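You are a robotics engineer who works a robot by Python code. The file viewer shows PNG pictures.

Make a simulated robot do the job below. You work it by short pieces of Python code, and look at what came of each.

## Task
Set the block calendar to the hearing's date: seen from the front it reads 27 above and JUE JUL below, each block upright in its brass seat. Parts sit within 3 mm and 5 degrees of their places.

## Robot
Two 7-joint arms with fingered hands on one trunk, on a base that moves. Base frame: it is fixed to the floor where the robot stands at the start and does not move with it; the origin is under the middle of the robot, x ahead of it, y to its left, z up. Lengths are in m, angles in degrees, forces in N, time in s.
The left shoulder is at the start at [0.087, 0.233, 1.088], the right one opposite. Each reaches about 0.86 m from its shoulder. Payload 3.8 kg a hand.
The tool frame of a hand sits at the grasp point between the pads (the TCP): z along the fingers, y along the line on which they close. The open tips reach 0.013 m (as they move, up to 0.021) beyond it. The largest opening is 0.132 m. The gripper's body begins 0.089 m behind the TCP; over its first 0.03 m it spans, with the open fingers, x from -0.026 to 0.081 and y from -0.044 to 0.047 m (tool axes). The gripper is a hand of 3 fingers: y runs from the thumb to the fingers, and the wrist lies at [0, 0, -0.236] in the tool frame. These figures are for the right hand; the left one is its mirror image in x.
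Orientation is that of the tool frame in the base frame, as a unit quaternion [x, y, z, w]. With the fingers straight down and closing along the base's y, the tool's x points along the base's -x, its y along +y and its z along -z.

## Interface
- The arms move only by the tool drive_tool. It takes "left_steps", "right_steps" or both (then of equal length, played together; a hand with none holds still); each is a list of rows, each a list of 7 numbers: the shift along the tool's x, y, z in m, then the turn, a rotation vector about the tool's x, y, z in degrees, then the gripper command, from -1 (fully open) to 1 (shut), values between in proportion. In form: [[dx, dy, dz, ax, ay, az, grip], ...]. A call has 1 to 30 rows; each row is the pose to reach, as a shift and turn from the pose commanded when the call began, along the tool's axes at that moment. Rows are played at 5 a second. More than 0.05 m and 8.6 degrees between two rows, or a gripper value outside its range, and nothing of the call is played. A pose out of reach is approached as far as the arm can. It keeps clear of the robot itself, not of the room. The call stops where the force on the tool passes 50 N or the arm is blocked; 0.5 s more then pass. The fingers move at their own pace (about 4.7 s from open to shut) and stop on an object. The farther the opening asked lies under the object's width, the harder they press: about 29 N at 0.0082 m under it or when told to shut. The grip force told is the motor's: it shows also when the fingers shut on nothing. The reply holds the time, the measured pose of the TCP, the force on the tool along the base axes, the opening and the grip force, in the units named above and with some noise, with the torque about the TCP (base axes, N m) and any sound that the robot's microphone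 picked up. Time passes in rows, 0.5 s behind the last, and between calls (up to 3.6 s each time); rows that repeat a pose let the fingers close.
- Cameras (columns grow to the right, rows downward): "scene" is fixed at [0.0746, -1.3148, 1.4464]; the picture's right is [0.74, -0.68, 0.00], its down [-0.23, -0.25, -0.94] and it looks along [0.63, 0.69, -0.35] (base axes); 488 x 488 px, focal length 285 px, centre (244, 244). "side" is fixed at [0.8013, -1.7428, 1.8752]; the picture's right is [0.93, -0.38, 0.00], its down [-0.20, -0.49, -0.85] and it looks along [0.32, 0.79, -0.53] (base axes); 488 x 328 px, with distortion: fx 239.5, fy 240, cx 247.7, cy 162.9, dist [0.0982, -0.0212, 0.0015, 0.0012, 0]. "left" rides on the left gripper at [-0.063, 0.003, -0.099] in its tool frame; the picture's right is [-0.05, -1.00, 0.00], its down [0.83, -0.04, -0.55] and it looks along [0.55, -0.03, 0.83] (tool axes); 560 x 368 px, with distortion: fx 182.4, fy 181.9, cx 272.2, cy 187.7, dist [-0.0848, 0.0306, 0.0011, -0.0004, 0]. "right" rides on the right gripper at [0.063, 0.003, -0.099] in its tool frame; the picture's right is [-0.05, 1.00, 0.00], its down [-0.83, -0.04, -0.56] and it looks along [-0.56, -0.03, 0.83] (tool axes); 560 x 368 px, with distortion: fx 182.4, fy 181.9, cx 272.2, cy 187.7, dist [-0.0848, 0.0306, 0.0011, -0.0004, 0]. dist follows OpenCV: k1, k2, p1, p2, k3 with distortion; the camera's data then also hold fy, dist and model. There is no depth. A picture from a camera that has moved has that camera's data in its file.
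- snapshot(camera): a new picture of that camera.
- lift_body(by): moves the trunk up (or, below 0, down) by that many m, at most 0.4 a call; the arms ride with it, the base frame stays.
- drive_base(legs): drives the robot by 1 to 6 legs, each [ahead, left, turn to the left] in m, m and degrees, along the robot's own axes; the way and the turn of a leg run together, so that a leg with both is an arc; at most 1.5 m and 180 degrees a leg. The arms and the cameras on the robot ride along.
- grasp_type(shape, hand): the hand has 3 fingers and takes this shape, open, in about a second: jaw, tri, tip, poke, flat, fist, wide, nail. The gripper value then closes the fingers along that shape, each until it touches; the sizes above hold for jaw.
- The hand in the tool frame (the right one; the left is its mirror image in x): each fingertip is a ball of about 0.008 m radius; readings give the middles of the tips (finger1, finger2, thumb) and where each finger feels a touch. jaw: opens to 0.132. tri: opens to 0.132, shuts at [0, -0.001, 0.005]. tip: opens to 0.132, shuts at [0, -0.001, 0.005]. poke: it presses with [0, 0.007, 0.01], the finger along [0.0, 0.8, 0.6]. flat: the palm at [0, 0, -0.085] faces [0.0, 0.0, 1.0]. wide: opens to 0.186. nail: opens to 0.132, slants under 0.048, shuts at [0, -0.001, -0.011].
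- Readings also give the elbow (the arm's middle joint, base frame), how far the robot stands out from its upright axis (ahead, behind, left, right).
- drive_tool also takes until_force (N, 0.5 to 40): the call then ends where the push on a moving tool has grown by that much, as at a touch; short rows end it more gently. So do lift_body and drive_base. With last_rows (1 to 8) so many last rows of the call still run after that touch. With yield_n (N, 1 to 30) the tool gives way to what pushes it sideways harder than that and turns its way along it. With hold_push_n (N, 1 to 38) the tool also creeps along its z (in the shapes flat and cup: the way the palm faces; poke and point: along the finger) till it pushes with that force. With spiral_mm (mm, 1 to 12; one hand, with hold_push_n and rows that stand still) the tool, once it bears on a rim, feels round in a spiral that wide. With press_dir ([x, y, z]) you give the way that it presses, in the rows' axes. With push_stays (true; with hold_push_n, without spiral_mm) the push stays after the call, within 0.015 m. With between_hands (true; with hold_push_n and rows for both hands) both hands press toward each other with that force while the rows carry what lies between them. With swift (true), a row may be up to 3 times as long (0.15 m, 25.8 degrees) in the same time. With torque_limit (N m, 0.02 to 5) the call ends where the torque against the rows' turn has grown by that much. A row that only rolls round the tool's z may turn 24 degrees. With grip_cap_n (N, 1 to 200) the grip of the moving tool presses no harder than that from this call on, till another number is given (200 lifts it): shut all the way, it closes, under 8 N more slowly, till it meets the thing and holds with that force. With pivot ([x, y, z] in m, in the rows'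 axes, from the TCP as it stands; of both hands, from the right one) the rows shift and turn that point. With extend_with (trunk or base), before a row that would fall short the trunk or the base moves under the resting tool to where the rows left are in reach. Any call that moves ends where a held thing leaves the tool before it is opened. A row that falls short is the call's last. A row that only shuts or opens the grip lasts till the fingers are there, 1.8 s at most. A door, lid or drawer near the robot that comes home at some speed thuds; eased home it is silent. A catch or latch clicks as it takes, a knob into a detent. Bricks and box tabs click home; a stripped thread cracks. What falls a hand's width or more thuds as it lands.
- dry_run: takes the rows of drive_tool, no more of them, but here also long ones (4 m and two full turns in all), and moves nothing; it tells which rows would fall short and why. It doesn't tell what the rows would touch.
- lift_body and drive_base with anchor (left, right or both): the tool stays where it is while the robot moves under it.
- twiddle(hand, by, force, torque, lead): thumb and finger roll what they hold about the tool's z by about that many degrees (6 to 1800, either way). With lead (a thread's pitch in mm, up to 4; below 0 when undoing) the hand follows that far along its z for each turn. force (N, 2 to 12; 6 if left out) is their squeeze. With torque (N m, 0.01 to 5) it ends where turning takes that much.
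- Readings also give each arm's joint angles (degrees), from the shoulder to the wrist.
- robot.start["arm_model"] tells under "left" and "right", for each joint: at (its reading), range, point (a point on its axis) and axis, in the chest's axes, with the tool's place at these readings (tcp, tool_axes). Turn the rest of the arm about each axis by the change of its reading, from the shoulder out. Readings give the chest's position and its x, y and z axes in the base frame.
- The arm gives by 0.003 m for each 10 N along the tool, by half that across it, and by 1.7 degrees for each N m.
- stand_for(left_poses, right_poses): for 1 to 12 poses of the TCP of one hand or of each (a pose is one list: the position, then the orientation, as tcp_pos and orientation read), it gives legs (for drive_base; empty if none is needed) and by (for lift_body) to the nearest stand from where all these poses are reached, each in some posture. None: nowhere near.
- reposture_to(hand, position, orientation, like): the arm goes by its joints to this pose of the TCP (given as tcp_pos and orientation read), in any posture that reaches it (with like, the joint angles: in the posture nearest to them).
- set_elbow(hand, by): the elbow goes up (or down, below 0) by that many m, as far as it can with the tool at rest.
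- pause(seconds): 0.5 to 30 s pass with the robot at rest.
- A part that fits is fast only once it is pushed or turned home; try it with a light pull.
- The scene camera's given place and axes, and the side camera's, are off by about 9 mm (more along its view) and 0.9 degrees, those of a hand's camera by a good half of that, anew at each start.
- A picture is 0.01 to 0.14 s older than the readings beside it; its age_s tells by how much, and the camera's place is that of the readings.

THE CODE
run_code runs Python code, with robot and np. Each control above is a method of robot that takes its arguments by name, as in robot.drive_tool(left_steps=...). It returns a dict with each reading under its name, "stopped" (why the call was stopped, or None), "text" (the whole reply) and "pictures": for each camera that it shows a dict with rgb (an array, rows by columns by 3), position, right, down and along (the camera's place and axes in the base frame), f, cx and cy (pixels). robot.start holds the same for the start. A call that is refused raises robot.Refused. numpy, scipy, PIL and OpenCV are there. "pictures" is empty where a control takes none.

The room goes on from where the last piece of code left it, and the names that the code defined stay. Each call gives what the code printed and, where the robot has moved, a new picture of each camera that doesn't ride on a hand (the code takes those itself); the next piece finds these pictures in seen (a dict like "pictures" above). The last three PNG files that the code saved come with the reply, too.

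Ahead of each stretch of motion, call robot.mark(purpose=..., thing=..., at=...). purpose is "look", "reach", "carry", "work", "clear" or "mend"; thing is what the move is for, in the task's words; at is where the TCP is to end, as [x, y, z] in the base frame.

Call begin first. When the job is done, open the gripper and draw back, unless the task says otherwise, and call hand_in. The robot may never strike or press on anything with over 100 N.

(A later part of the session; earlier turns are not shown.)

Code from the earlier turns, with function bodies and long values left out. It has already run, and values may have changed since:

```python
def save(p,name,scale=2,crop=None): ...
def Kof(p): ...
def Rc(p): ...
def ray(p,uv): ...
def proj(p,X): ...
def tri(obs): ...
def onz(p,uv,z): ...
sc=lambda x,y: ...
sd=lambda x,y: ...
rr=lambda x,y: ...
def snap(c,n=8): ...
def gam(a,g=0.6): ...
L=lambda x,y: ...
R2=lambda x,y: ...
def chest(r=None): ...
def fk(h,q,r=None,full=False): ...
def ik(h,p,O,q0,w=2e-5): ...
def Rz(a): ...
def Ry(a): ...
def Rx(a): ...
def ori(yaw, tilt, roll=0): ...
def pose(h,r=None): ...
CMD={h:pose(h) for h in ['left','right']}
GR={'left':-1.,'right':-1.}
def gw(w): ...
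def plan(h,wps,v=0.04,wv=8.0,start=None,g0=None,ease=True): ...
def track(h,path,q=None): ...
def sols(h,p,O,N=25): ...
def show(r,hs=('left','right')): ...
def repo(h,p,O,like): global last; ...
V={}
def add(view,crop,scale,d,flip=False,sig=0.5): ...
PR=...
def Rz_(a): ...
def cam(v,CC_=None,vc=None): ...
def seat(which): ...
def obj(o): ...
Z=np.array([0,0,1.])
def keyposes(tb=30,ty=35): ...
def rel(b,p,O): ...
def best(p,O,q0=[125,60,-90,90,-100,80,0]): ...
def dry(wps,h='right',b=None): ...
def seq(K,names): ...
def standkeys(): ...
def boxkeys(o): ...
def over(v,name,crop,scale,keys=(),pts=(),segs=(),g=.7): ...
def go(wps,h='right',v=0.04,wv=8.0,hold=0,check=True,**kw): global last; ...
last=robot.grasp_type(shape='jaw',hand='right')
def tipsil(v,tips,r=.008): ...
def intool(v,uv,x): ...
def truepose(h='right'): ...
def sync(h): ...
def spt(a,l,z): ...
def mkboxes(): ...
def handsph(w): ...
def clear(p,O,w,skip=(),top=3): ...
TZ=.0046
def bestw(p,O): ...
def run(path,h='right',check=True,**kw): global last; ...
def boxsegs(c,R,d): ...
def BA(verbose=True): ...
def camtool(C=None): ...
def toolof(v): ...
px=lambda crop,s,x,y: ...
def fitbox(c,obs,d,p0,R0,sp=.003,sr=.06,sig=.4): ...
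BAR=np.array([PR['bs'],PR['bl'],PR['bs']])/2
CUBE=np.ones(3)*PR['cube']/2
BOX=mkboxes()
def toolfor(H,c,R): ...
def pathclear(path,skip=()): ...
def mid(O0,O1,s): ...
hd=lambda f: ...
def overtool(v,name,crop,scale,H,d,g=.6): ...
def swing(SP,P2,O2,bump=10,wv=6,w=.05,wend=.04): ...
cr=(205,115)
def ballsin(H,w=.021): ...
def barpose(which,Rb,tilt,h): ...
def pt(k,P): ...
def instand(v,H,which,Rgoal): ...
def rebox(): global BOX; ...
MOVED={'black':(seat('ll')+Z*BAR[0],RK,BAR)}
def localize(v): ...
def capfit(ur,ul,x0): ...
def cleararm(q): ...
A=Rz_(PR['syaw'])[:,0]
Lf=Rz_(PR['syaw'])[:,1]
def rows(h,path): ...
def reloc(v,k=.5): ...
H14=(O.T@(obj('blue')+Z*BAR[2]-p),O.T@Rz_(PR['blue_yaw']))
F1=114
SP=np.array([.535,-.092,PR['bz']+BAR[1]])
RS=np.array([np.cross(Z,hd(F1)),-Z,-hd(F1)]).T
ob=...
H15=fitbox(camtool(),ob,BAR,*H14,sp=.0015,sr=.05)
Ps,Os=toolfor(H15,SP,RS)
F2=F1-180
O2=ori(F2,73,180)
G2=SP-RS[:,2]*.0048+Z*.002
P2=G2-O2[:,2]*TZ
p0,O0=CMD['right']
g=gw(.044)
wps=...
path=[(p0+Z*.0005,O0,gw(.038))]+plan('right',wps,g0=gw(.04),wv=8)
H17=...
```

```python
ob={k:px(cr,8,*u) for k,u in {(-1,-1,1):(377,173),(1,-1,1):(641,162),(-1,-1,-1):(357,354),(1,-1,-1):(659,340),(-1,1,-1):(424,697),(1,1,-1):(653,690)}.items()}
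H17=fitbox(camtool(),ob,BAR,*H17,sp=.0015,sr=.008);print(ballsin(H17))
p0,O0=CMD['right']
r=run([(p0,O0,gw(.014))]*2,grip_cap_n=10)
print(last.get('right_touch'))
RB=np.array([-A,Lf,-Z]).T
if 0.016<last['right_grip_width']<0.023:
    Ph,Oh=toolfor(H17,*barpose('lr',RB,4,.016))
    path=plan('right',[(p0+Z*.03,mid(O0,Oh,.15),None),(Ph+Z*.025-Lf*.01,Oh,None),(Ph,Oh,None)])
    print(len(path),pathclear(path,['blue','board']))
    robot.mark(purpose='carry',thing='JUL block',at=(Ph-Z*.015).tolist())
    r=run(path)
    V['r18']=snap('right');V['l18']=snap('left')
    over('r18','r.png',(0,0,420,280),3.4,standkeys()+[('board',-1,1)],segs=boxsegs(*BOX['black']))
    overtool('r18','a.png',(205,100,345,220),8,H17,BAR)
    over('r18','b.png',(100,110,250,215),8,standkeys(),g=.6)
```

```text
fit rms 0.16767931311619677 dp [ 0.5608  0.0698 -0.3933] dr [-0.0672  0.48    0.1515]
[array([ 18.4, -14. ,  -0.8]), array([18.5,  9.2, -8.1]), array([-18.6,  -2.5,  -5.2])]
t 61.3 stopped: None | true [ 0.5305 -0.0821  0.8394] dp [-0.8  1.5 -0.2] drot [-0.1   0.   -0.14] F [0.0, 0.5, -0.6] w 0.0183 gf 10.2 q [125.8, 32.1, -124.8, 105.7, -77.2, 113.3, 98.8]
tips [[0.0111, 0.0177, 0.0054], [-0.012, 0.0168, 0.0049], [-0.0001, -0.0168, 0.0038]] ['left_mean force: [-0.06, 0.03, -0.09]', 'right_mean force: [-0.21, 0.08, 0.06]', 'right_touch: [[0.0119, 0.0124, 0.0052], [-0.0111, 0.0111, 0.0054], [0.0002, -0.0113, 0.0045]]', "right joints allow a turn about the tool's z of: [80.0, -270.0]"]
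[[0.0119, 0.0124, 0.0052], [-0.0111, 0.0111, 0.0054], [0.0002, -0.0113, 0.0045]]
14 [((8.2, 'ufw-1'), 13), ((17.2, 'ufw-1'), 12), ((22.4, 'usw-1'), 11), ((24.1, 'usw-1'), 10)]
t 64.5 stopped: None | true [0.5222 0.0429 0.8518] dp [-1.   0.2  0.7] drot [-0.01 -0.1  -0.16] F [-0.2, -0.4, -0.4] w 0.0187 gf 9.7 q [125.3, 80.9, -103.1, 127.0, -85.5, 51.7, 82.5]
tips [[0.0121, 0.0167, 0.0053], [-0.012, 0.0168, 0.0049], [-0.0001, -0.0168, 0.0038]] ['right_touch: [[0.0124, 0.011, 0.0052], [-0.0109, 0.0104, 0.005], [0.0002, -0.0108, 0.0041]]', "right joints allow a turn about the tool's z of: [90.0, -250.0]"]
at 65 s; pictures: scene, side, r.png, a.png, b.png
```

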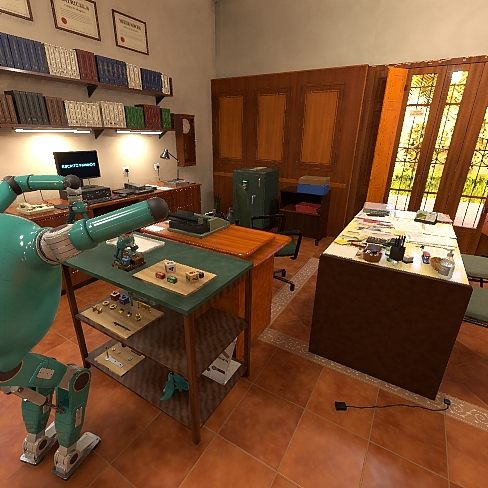

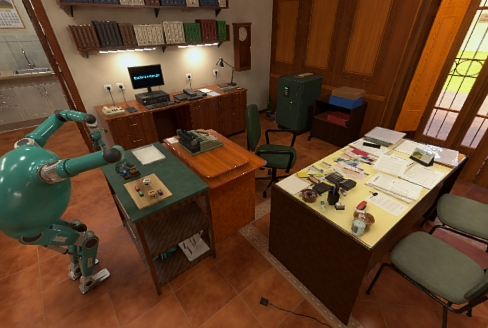

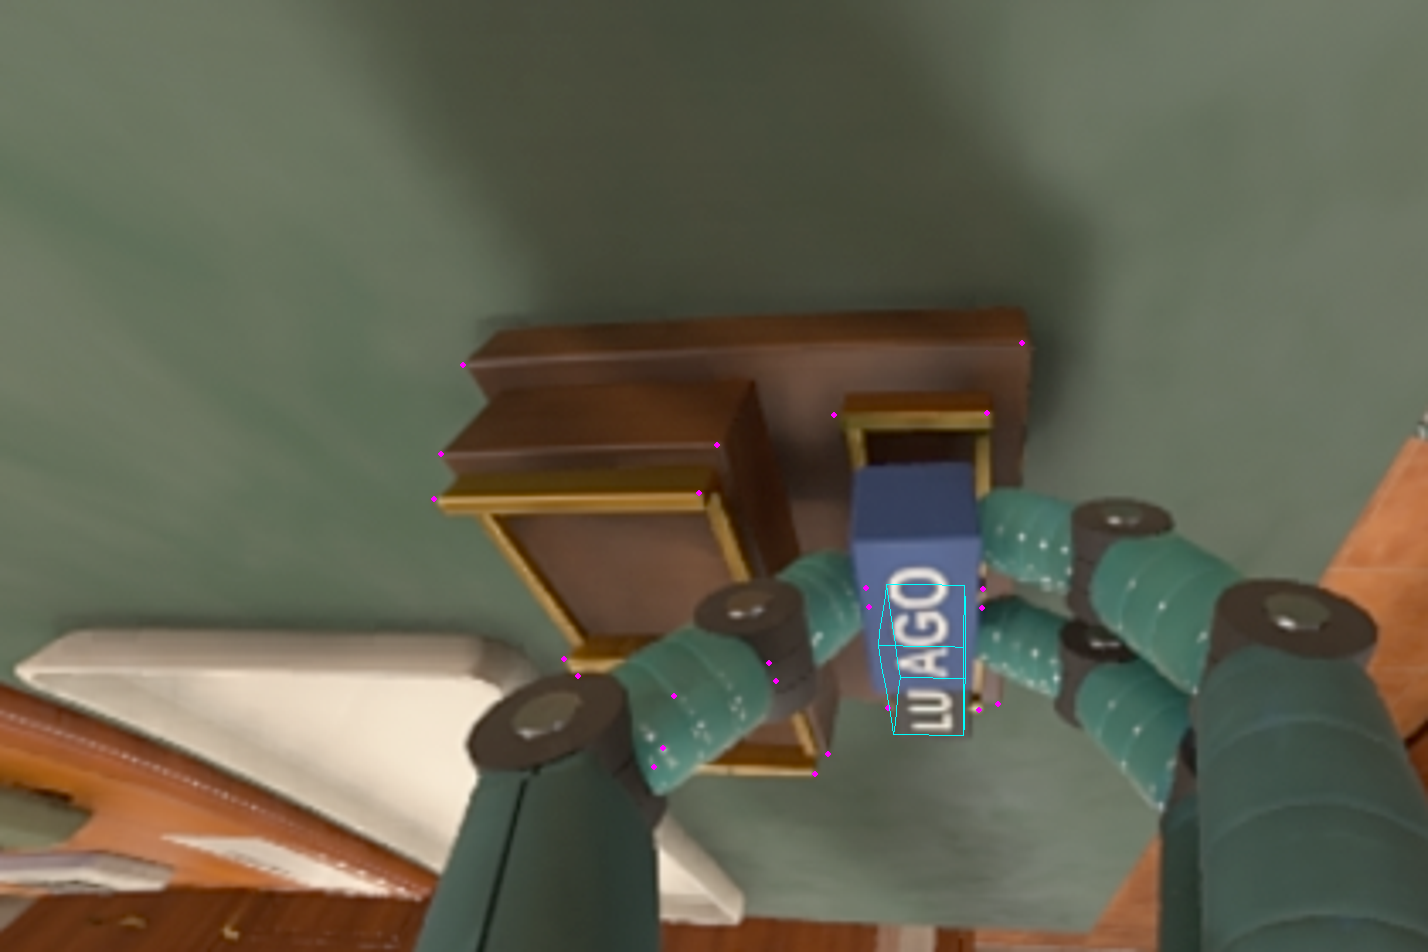

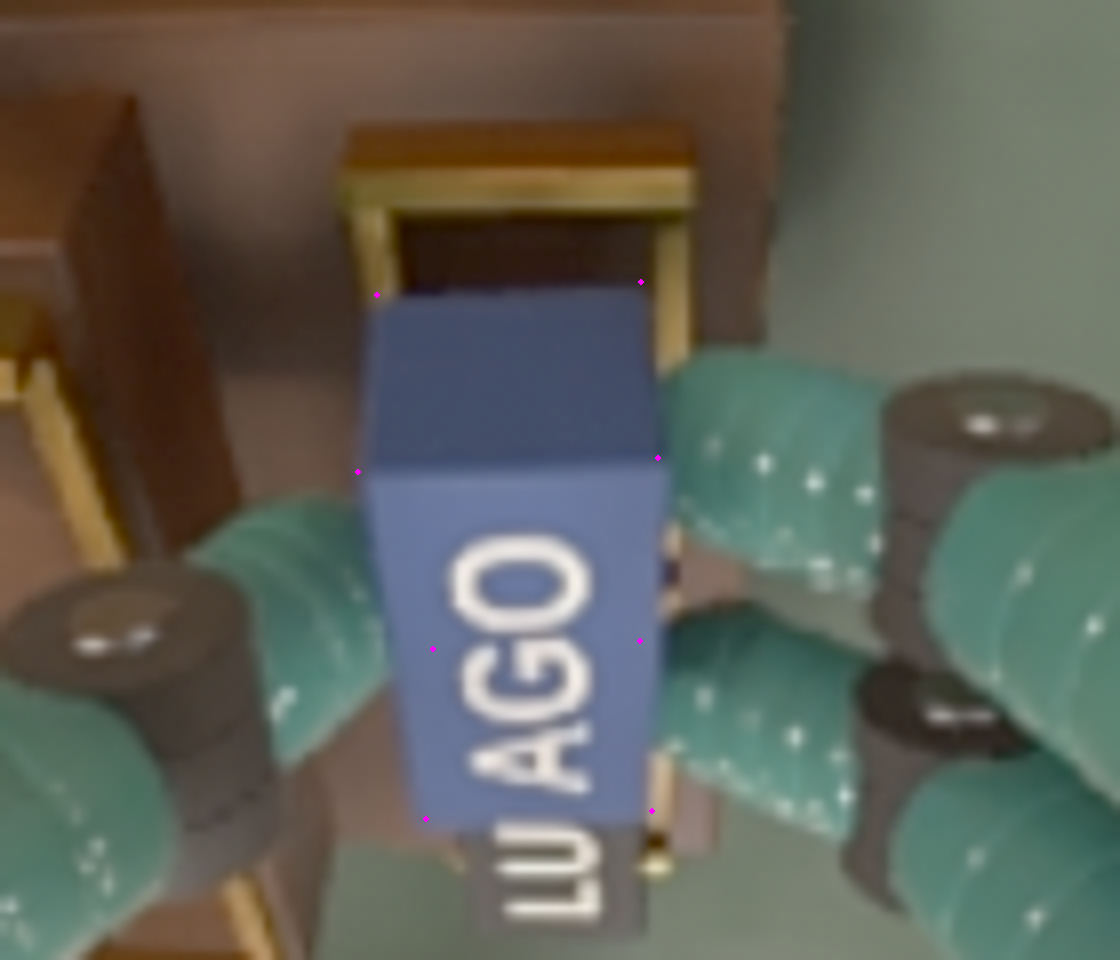

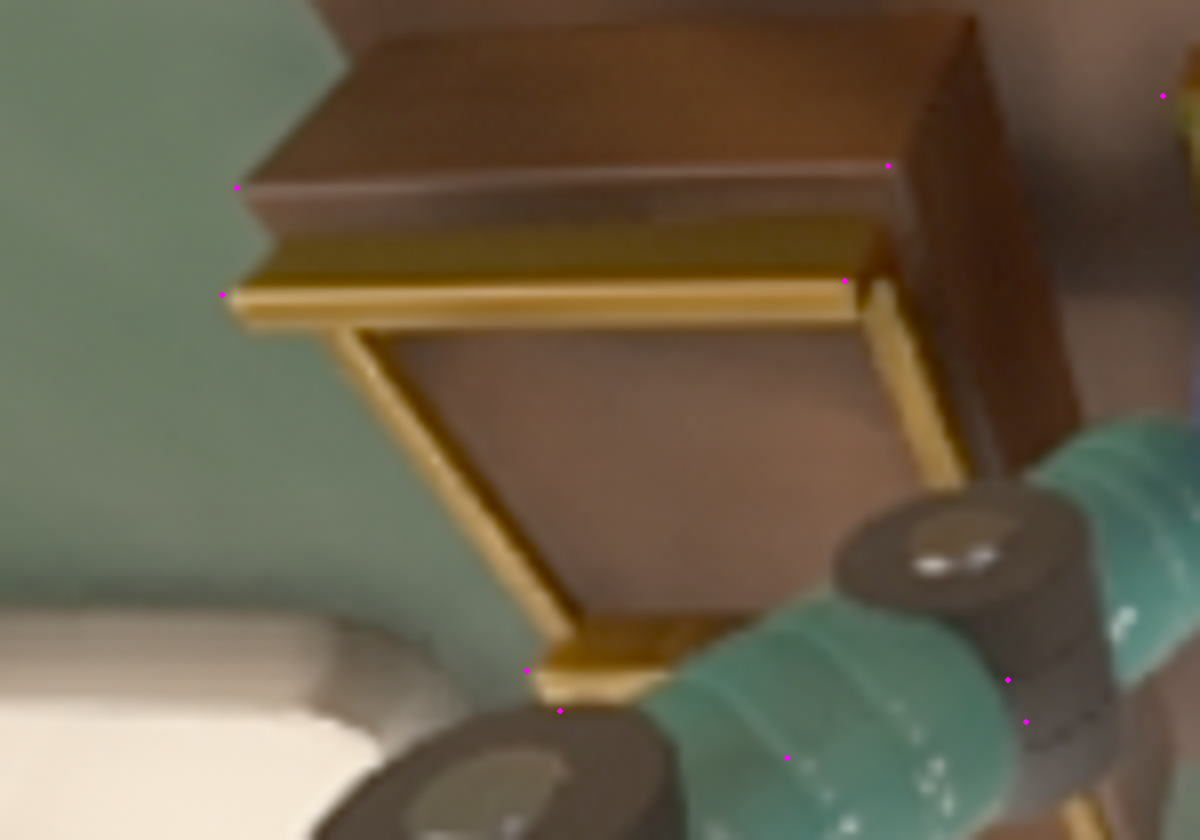

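```python
c2=(205,100)
add('r18',c2,8,{('lo',1,-1,1):(339,171),('lo',-1,-1,1):(697,165),('li',1,-1,1):(345,211),('li',-1,-1,1):(696,209),('lo',1,-1,0):(350,128),('lo',-1,-1,0):(694,121),('lo',-1,1,1):(673,878),('st',-1,-1,0):(133,93)})
add('r18',(100,110),8,{('st',1,-1,1):(239,190),('st',-1,-1,1):(899,163),('uo',1,-1,1):(226,291),('uo',-1,-1,1):(853,279),('ui',-1,-1,1):(863,322),('ud',1,-1,1):(531,672)})
add('r18',(0,0),3.4,{('uo',-1,1,1):(819,775),('pl',-1,-1,1):(1029,343),('pl',1,-1,1):(465,366)},sig=.8)
localize('r18')
ob={k:px(c2,8,*u) for k,u in {(-1,-1,1):(379,298),(1,-1,1):(645,287),(-1,-1,-1):(361,476),(1,-1,-1):(667,463),(-1,1,-1):(418,831),(1,1,-1):(650,825)}.items()}
H18=fitbox(camtool(),ob,BAR,*H17,sp=.001,sr=.025);print(ballsin(H18))
instand('r18',H18,'lr',RB)
add('l18',(355,70),10,{});p,O=toolof('r18');over('l18','b.png',(375,75,485,155),10,standkeys(),segs=boxsegs(p+O@H18[0],O@H18[1],BAR))
for tilt in (2,3,4):
    c,R=barpose('lr',RB,tilt,.0005);Pe,Oe=toolfor(H18,c,R);print(clear(Pe,Oe,.02,['blue']))
```

```text
r18 loc rms 0.4042574610570258 [-0.9 -0.1  1.   1.7 -0.8 -0.9]
fit rms 0.15137068294222397 dp [ 0.0248 -0.0293 -1.5489] dr [ 0.7422 -0.8205  0.8828]
[array([ 18.2, -13.9,   0.4]), array([18.6,  9.5, -6.6]), array([-18.6,  -1.6,  -3.6])]
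tool-cmd [-0.1458  1.0051 -0.1063] [-0.0931 -0.1864 -0.1695] obj centre in seat (a,l,z) [-0.6  0.5 28.6] rot [ 0.7 -4.6 -1.2]
[(-2.7, 'ufw-1'), (-2.2, 'step'), (-0.8, 'lfw-1')]
[(-2.0, 'ufw-1'), (-1.4, 'step'), (-0.8, 'lfw-1')]
[(-1.2, 'ufw-1'), (-0.8, 'lfw-1'), (-0.6, 'step')]
at 65 s; pictures: b.png
```

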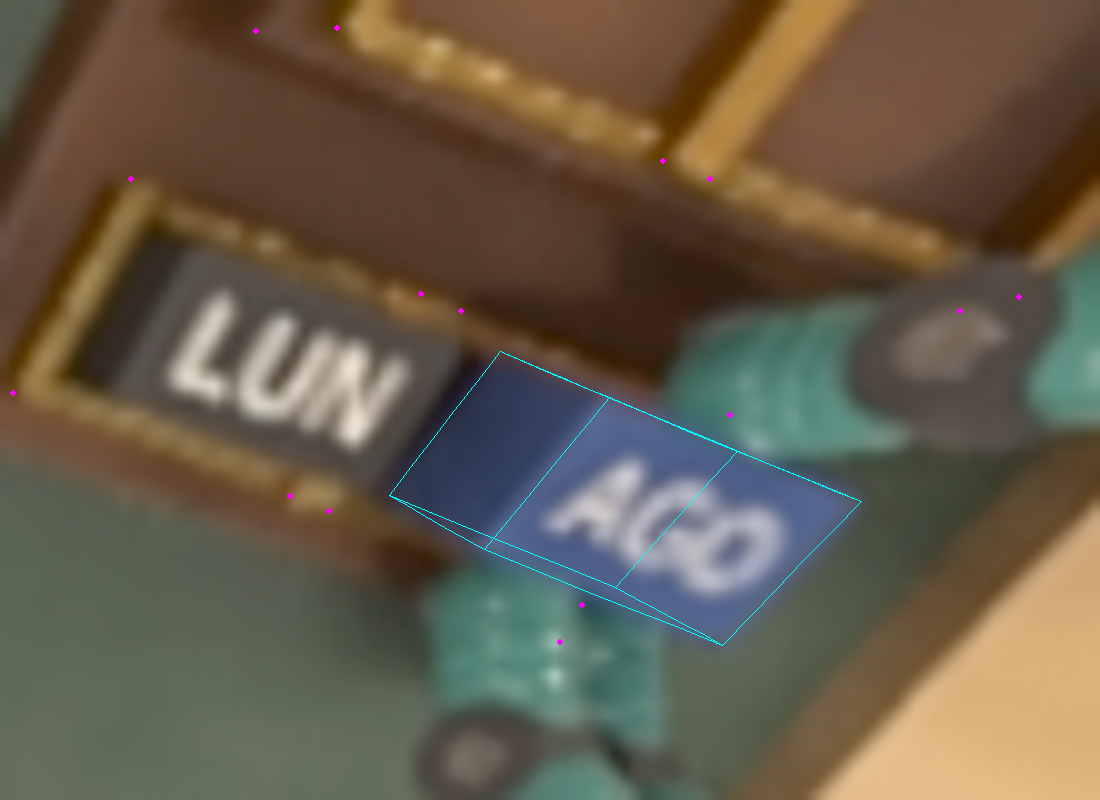

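```python
reloc('r18',1.0)
c,R=barpose('lr',RB,4.6,.001);Pe,Oe=toolfor(H18,c+A*.0002,R)
path=[(Pe+Z*h,Oe,GR['right']) for h in (.013,.010,.0075,.0055,.004,.0025,.001,0,0)]
r=run(path,until_force=7)
V['r19']=snap('right');V['l19']=snap('left')
overtool('r19','a.png',(205,100,345,240),7,H18,BAR);over('r19','b.png',(100,110,250,240),7,standkeys(),g=.6)
over('l19','c.png',(375,75,485,155),10,standkeys(),segs=boxsegs(c,R,BAR))
```

```text
t 66.5 stopped: None | true [0.5239 0.0429 0.8373] dp [ 0.6 -0.4  2.4] drot [-0.04  0.05  0.06] F [-0.1, -0.6, 1.2] w 0.0184 gf 10.3 q [125.0, 79.4, -105.4, 126.4, -87.3, 50.1, 82.0]
tips [[0.0121, 0.0167, 0.0053], [-0.012, 0.0168, 0.0049], [-0.0001, -0.0168, 0.0038]] ['right_touch: [[0.0131, 0.0119, 0.0059], [-0.0108, 0.0113, 0.0051], [0.0001, -0.0112, 0.0033]]', "right joints allow a turn about the tool's z of: [90.0, -250.0]"]
at 67 s; pictures: scene, side, a.png, b.png, c.png
```

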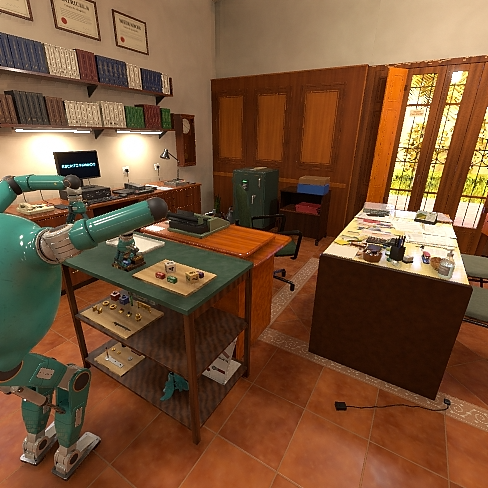

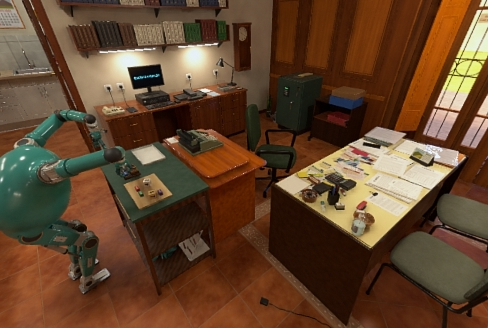

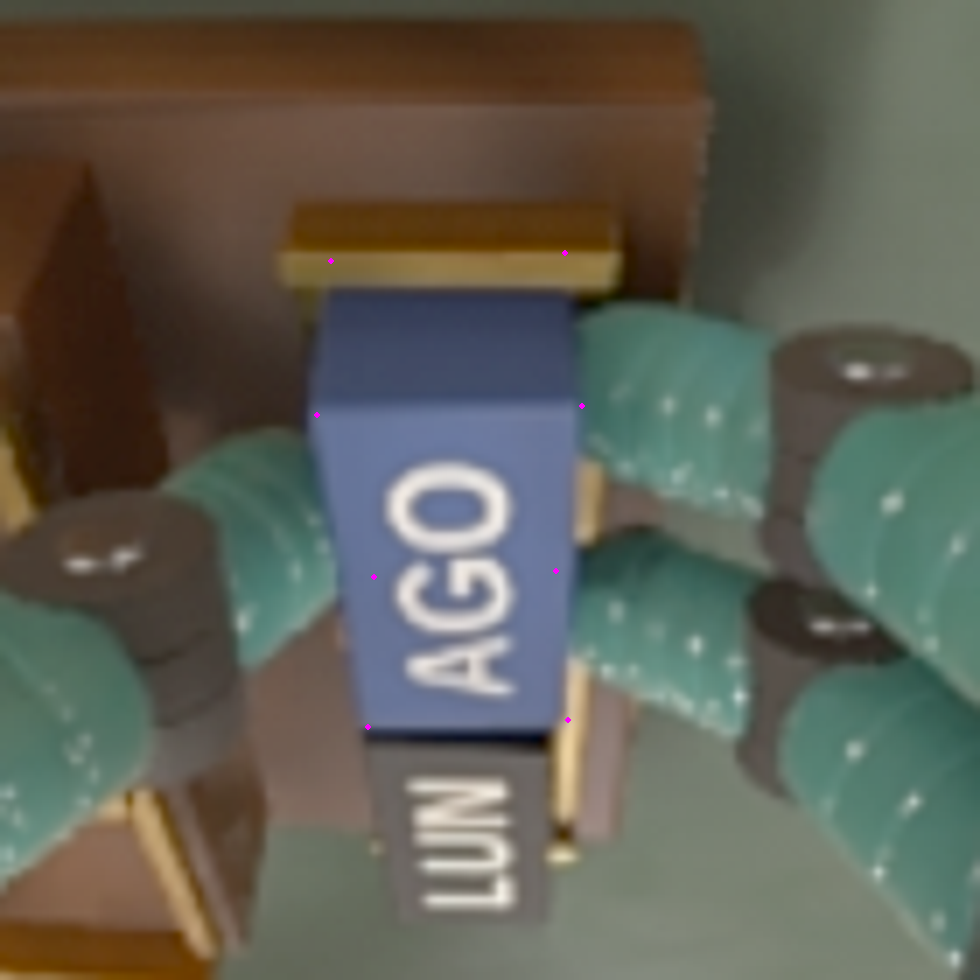

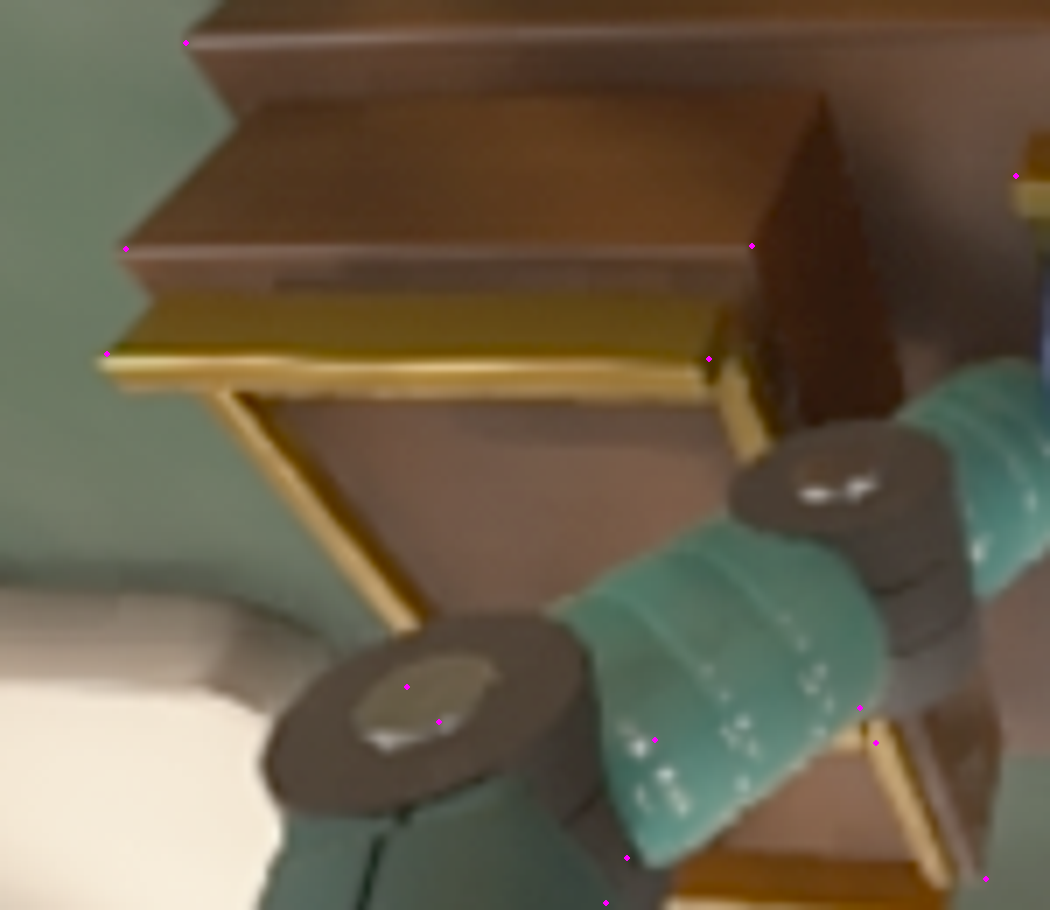

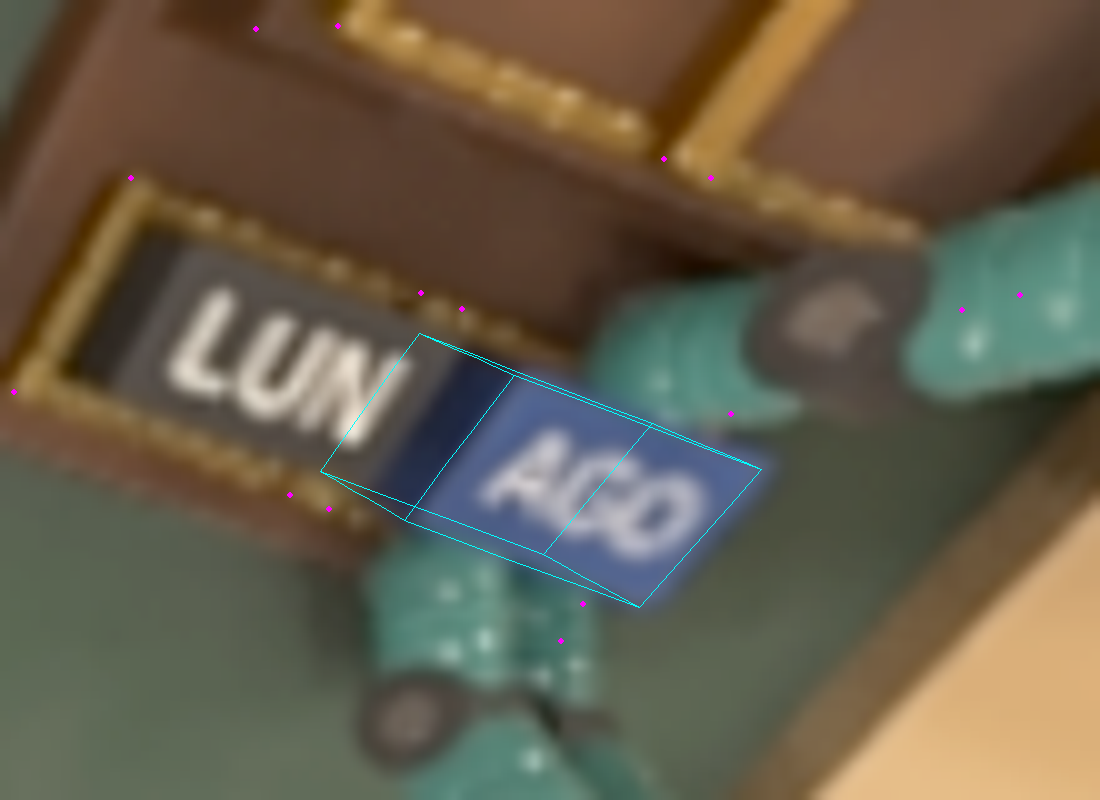

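```python
add('r19',c2,7,{('lo',1,-1,1):(277,251),('lo',-1,-1,1):(621,252),('li',1,-1,1):(282,287),('li',-1,-1,1):(620,290),('lo',1,-1,0):(293,204),('lo',-1,-1,0):(619,204),('lo',-1,1,1):(578,863),('st',-1,-1,0):(90,163),('pl',-1,-1,1):(711,98)})
add('r19',(100,110),7,{('st',1,-1,1):(118,250),('st',-1,-1,1):(753,249),('uo',1,-1,1):(94,359),('uo',-1,-1,1):(704,364),('ui',-1,-1,1):(714,400),('pl',1,-1,1):(181,44)})
localize('r19')
ob={k:px(c2,7,*u) for k,u in {(-1,-1,-1):(310,411),(1,-1,-1):(582,402),(-1,1,-1):(361,731),(1,1,-1):(565,728)}.items()}
H19=fitbox(camtool(),ob,BAR,*H18,sp=.0007,sr=.015)
instand('r19',H19,'lr',RB)
p,O=toolof('r19');print(clear(p,O,.019,['blue'],5),p-Pe)
Rs=Rz_(PR['syaw'])
print([((p+O@(H19[0]+H19[1]@(BAR*[c_,b,1]))-seat('lr'))@Rs*1000).round(1) for b in(1,-1) for c_ in(1,-1)])
```

```text
r19 loc rms 0.4290559655535168 [ 0.1 -0.5  0.8  1.6  0.4 -2.1]
fit rms 0.21810215175877345 dp [ 0.2268 -0.2979 -0.7669] dr [-0.1141 -1.0073  0.3344]
tool-cmd [ 0.513  -0.3357  1.4157] [-0.1154 -0.0499  0.1472] obj centre in seat (a,l,z) [-0.  -0.9 14.4] rot [ 0.9 -4.4 -0.1]
[(0.1, 'ufw-1'), (0.5, 'lfw-1'), (0.6, 'step'), (1.2, 'lsw-1'), (4.0, 'plate')] [ 0.0005 -0.0003  0.0014]
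[array([-9.7, 20.8,  3.5]), array([11.3, 20.8,  5.1]), array([ -9.7, -22.3,   2.8]), array([ 11.3, -22.3,   4.4])]
at 67 s; pictures: none, as the robot has not moved
```

```python
p0,O0=CMD['right'];p1=p0-A*.0009+Lf*.0004-Z*.0003;p2=p1-Z*.001
robot.mark(purpose='carry',thing='JUL block',at=p2.tolist())
r=run([(p1,O0,GR['right']),(p2,O0,GR['right'])])
V['r20']=snap('right');overtool('r20','a.png',(205,100,345,240),7,H19,BAR)
robot.mark(purpose='clear',thing='JUL block',at=(p2+Z*.018).tolist())
path=[(p2+Z*.0005,O0,gw(.022)),(p2+Z*.001,O0,gw(.0255)),(p2+Z*.005-A*.0003,O0,gw(.0255)),(p2+Z*.018,O0,gw(.029))]
r=run(path)
V['r21']=snap('right');V['l21']=snap('left')
MOVED['blue']=(seat('lr')+Z*BAR[0],RB,BAR);MOVED['black']=(seat('ll')+Z*BAR[0],np.array([Z,Lf,-A]).T,BAR);rebox()
over('r21','b.png',(120,85,330,240),6,standkeys(),g=.6)
over('l21','c.png',(375,75,485,155),10,standkeys(),segs=boxsegs(*BOX['blue'])+boxsegs(*BOX['black']))
```

```text
t 67.2 stopped: None | true [0.5225 0.0435 0.8361] dp [0.2 0.  2.6] drot [-0.08 -0.05 -0.04] F [0.4, -2.2, 2.3] w 0.0185 gf 10.2 q [124.9, 79.2, -105.4, 126.5, -87.5, 50.2, 82.4]
tips [[0.0121, 0.0167, 0.0053], [-0.012, 0.0168, 0.0049], [0.0005, -0.0183, 0.0035]] ['right_touch: [[0.012, 0.0116, 0.0056], [-0.0106, 0.0108, 0.0043], [-0.0008, -0.0116, 0.0041]]', "right joints allow a turn about the tool's z of: [90.0, -250.0]"]
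t 68.7 stopped: None | true [0.5216 0.0428 0.8541] dp [-0.6 -0.6  2.6] drot [-0.04 -0.07  0.21] F [-0.3, 0.1, -0.1] w 0.0285 gf 0.0 q [126.5, 80.4, -104.0, 127.0, -84.9, 52.2, 81.4]
tips [[0.0121, 0.0209, 0.0047], [-0.0122, 0.0215, 0.0051], [0.0001, -0.023, 0.004]] ["right joints allow a turn about the tool's z of: [90.0, -250.0]"]
at 69 s; pictures: scene, side, a.png, b.png, c.png
```

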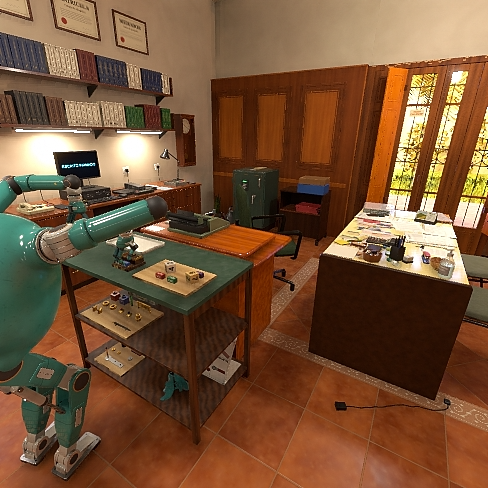

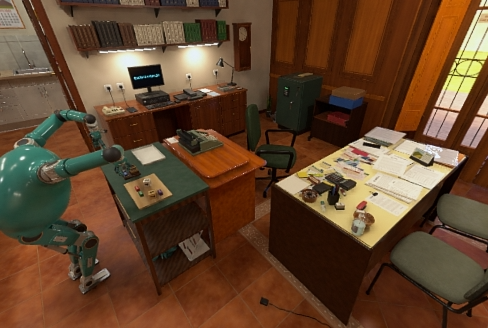

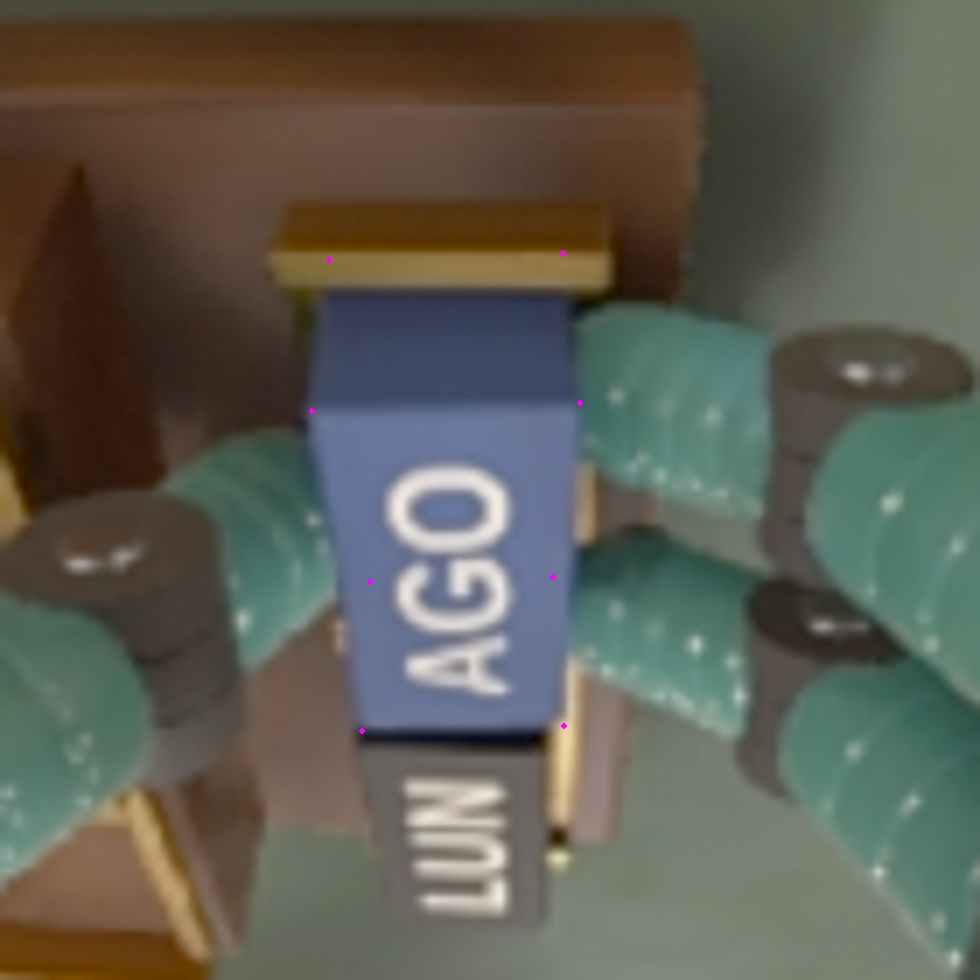

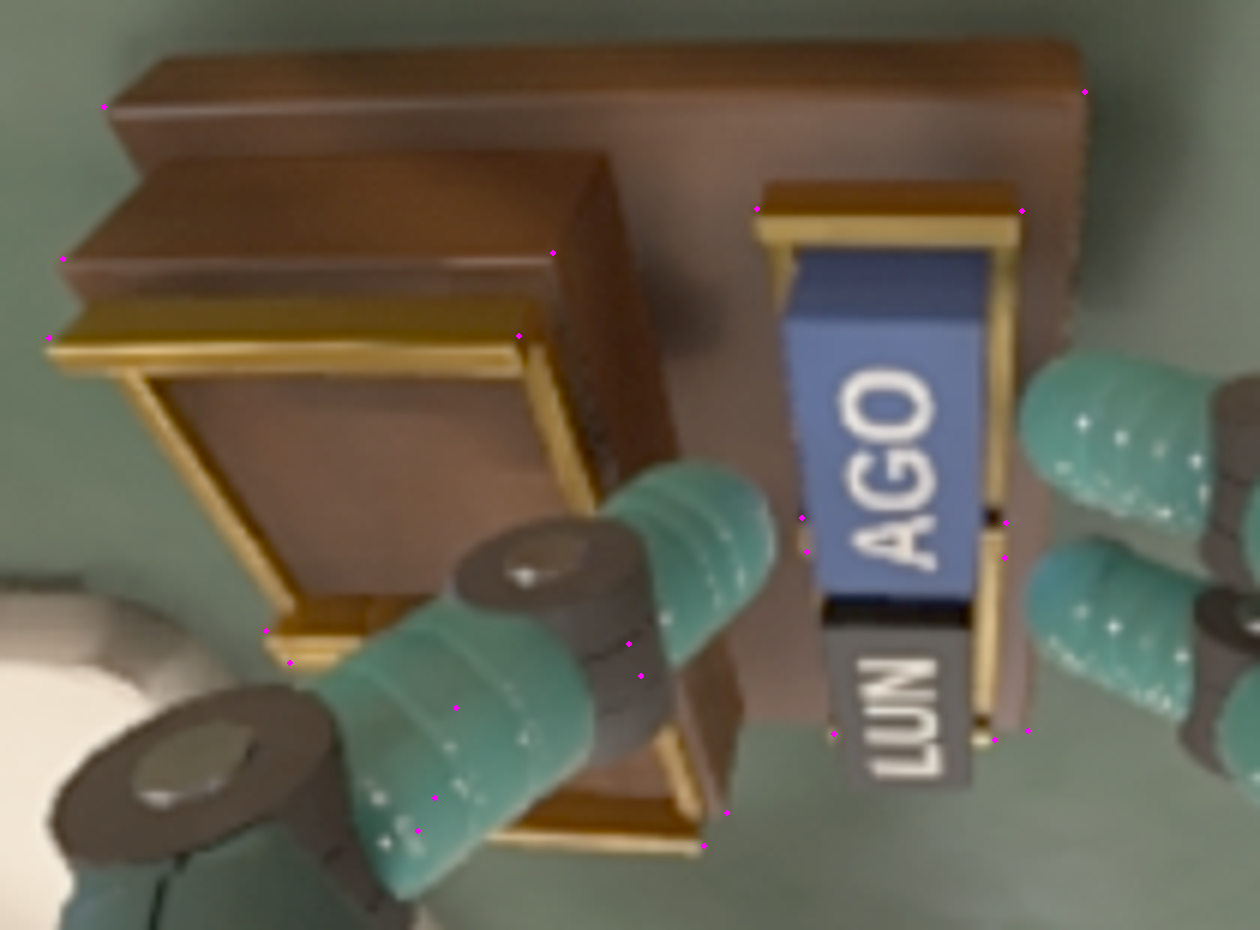

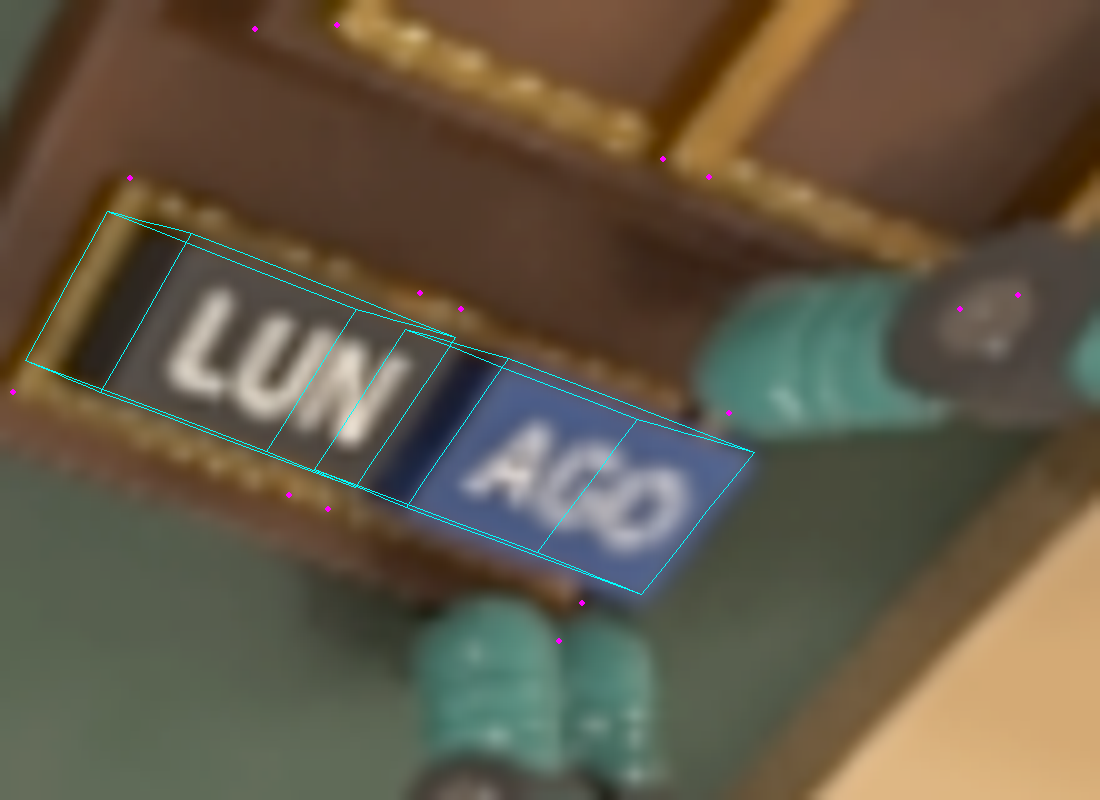

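```python
c3=(120,85)
add('r21',c3,6,{('lo',1,-1,1):(754,215),('lo',-1,-1,1):(1021,217),('lo',1,-1,0):(765,183),('lo',-1,-1,0):(1019,183),('lo',-1,1,1):(994,746),('st',-1,-1,0):(607,152),('st',1,-1,1):(60,264),('st',-1,-1,1):(556,259),('uo',1,-1,1):(43,346),('uo',-1,-1,1):(517,345),('uo',-1,1,1):(706,856),('ud',1,-1,1):(263,638),('pl',1,-1,1):(104,114)})
localize('r21');print(toolof('r21')[0]-CMD['right'][0])
ob={k:px(c3,6,*u) for k,u in {(-1,-1,-1):(781,316),(1,-1,-1):(985,317),(-1,1,-1):(818,595),(1,1,-1):(978,599)}.items()}
fitbox(cam('r21'),ob,BAR,BOX['blue'][0],RB,sp=.003,sr=.08)
reloc('r21')
Rw=Rz_(PR['white_yaw']);CW=obj('white')+Z*CUBE[0]
Ow=ori(PR['white_yaw'],47,180);Pw=CW+Rw@[-.005,0,.005]-Ow[:,2]*TZ
HW=(Ow.T@(CW-Pw),Ow.T@Rw);RWf=np.array([-Z,-Lf,-A]).T
Pf,Of=toolfor(HW,seat('ul')+Z*CUBE[0],RWf)
print(clear(Pw,Ow,.062,['white']),clear(Pf,Of,.042),clear(Pf,Of,.055))
p0,O0=CMD['right'];g=gw(.064)
wps=[(p0+Z*.035,O0,gw(.045)),(Pw-Ow[:,2]*.06,Ow,g),(Pw,Ow,g)]
path=plan('right',wps,v=.03);print(len(path),pathclear(path))
Omid=ori(2,45,90)
print(dry(wps+[(Pw+Z*.05,Ow,0),((Pw+Pf)/2+Z*.07,Omid,0),(Pf+Z*.04,Of,0),(Pf,Of,0)]))
```

```text
r21 loc rms 0.3774981473640442 [ 0.1 -0.6  0.2  2.6  0.4 -0.1]
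[-0.0006 -0.0011  0.0018]
fit rms 0.06706112697947912 dp [-0.1092 -1.1523  2.1442] dr [ 1.3814 -0.2586 -0.0409]
[(8.2, 'red'), (9.6, 'board'), (23.1, 'table')] [(1.6, 'usw1'), (8.8, 'ufw-1'), (8.9, 'udiv')] [(5.1, 'usw1'), (10.1, 'udiv'), (11.1, 'step')]
15 [((8.0, 'red'), 14), ((10.2, 'red'), 13), ((15.9, 'ufw-1'), 0), ((18.2, 'red'), 12)]
right hand would fall short: row 2 (row 2: joint 3, 4 at its end (1 is at the shoulder); short by 0.013 m and 6.0 degrees; another posture of the arm reaches the last pose; with extend_with the robot looks for a place from which the rows are in reach)
at 69 s; pictures: scene, side
```

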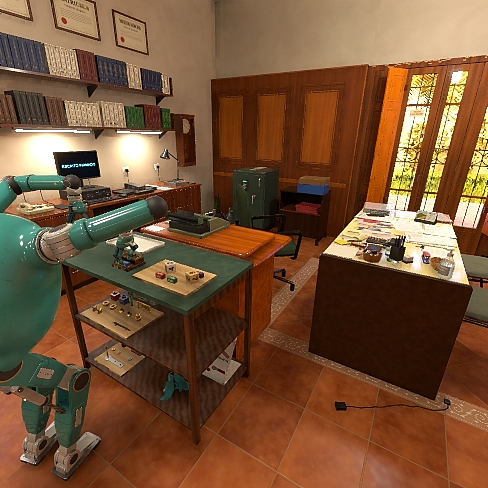

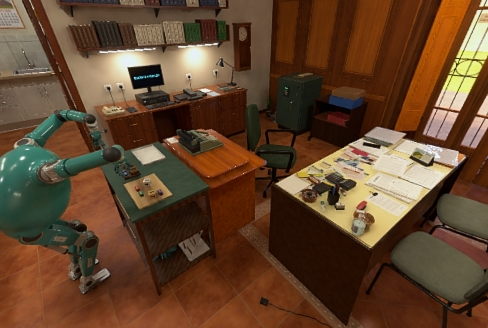

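```python
Ow=ori(PR['white_yaw'],46,180);Pw=CW+Rw@[-.006,0,.006]-Ow[:,2]*TZ
HW=(Ow.T@(CW-Pw),Ow.T@Rw);Pf,Of=toolfor(HW,seat('ul')+Z*CUBE[0],RWf)
wps=[(p0+Z*.035,O0,gw(.045)),(Pw+Z*.045-Rw[:,0]*.005,Ow,g),(Pw,Ow,gw(.06))]
path=plan('right',wps,v=.03);print(len(path),pathclear(path))
t=dry(wps+[(Pw+Z*.05,Ow,0),((Pw+Pf)/2+Z*.07+A*.02,Omid,0),(Pf+Z*.04,Of,0),(Pf,Of,0)]);print(t)
robot.mark(purpose='reach',thing='block with the 2',at=Pw.tolist())
if 'every' in t and pathclear(path)[0][0][0]>5:
    r=run(path)
    V['r22']=snap('right');overtool('r22','a.png',(185,100,365,250),6.5,HW,CUBE);over('r22','r.png',(0,0,560,368),2.5,boxkeys('red')+boxkeys('yellow')+[('board',1,1),('board',1,-1)])
```

```text
14 [((8.4, 'white'), 13), ((9.0, 'white'), 12), ((13.9, 'white'), 11), ((16.3, 'ufw-1'), 0)]
every row is in reach
t 71.9 stopped: None | true [ 0.6574 -0.1421  0.8435] dp [-0.2  1.9 -1. ] drot [ 0.05  0.08 -0.  ] F [0.2, -0.3, 0.8] w 0.0598 gf 0.0 q [125.0, 88.0, -121.1, 138.6, -139.8, 85.6, 41.5]
tips [[0.0119, 0.0378, 0.0046], [-0.0115, 0.0386, 0.0047], [0.0, -0.0391, 0.0049]] ["right joints allow a turn about the tool's z of: [140.0, -220.0]"]
at 72 s; pictures: scene, side, a.png, r.png
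```

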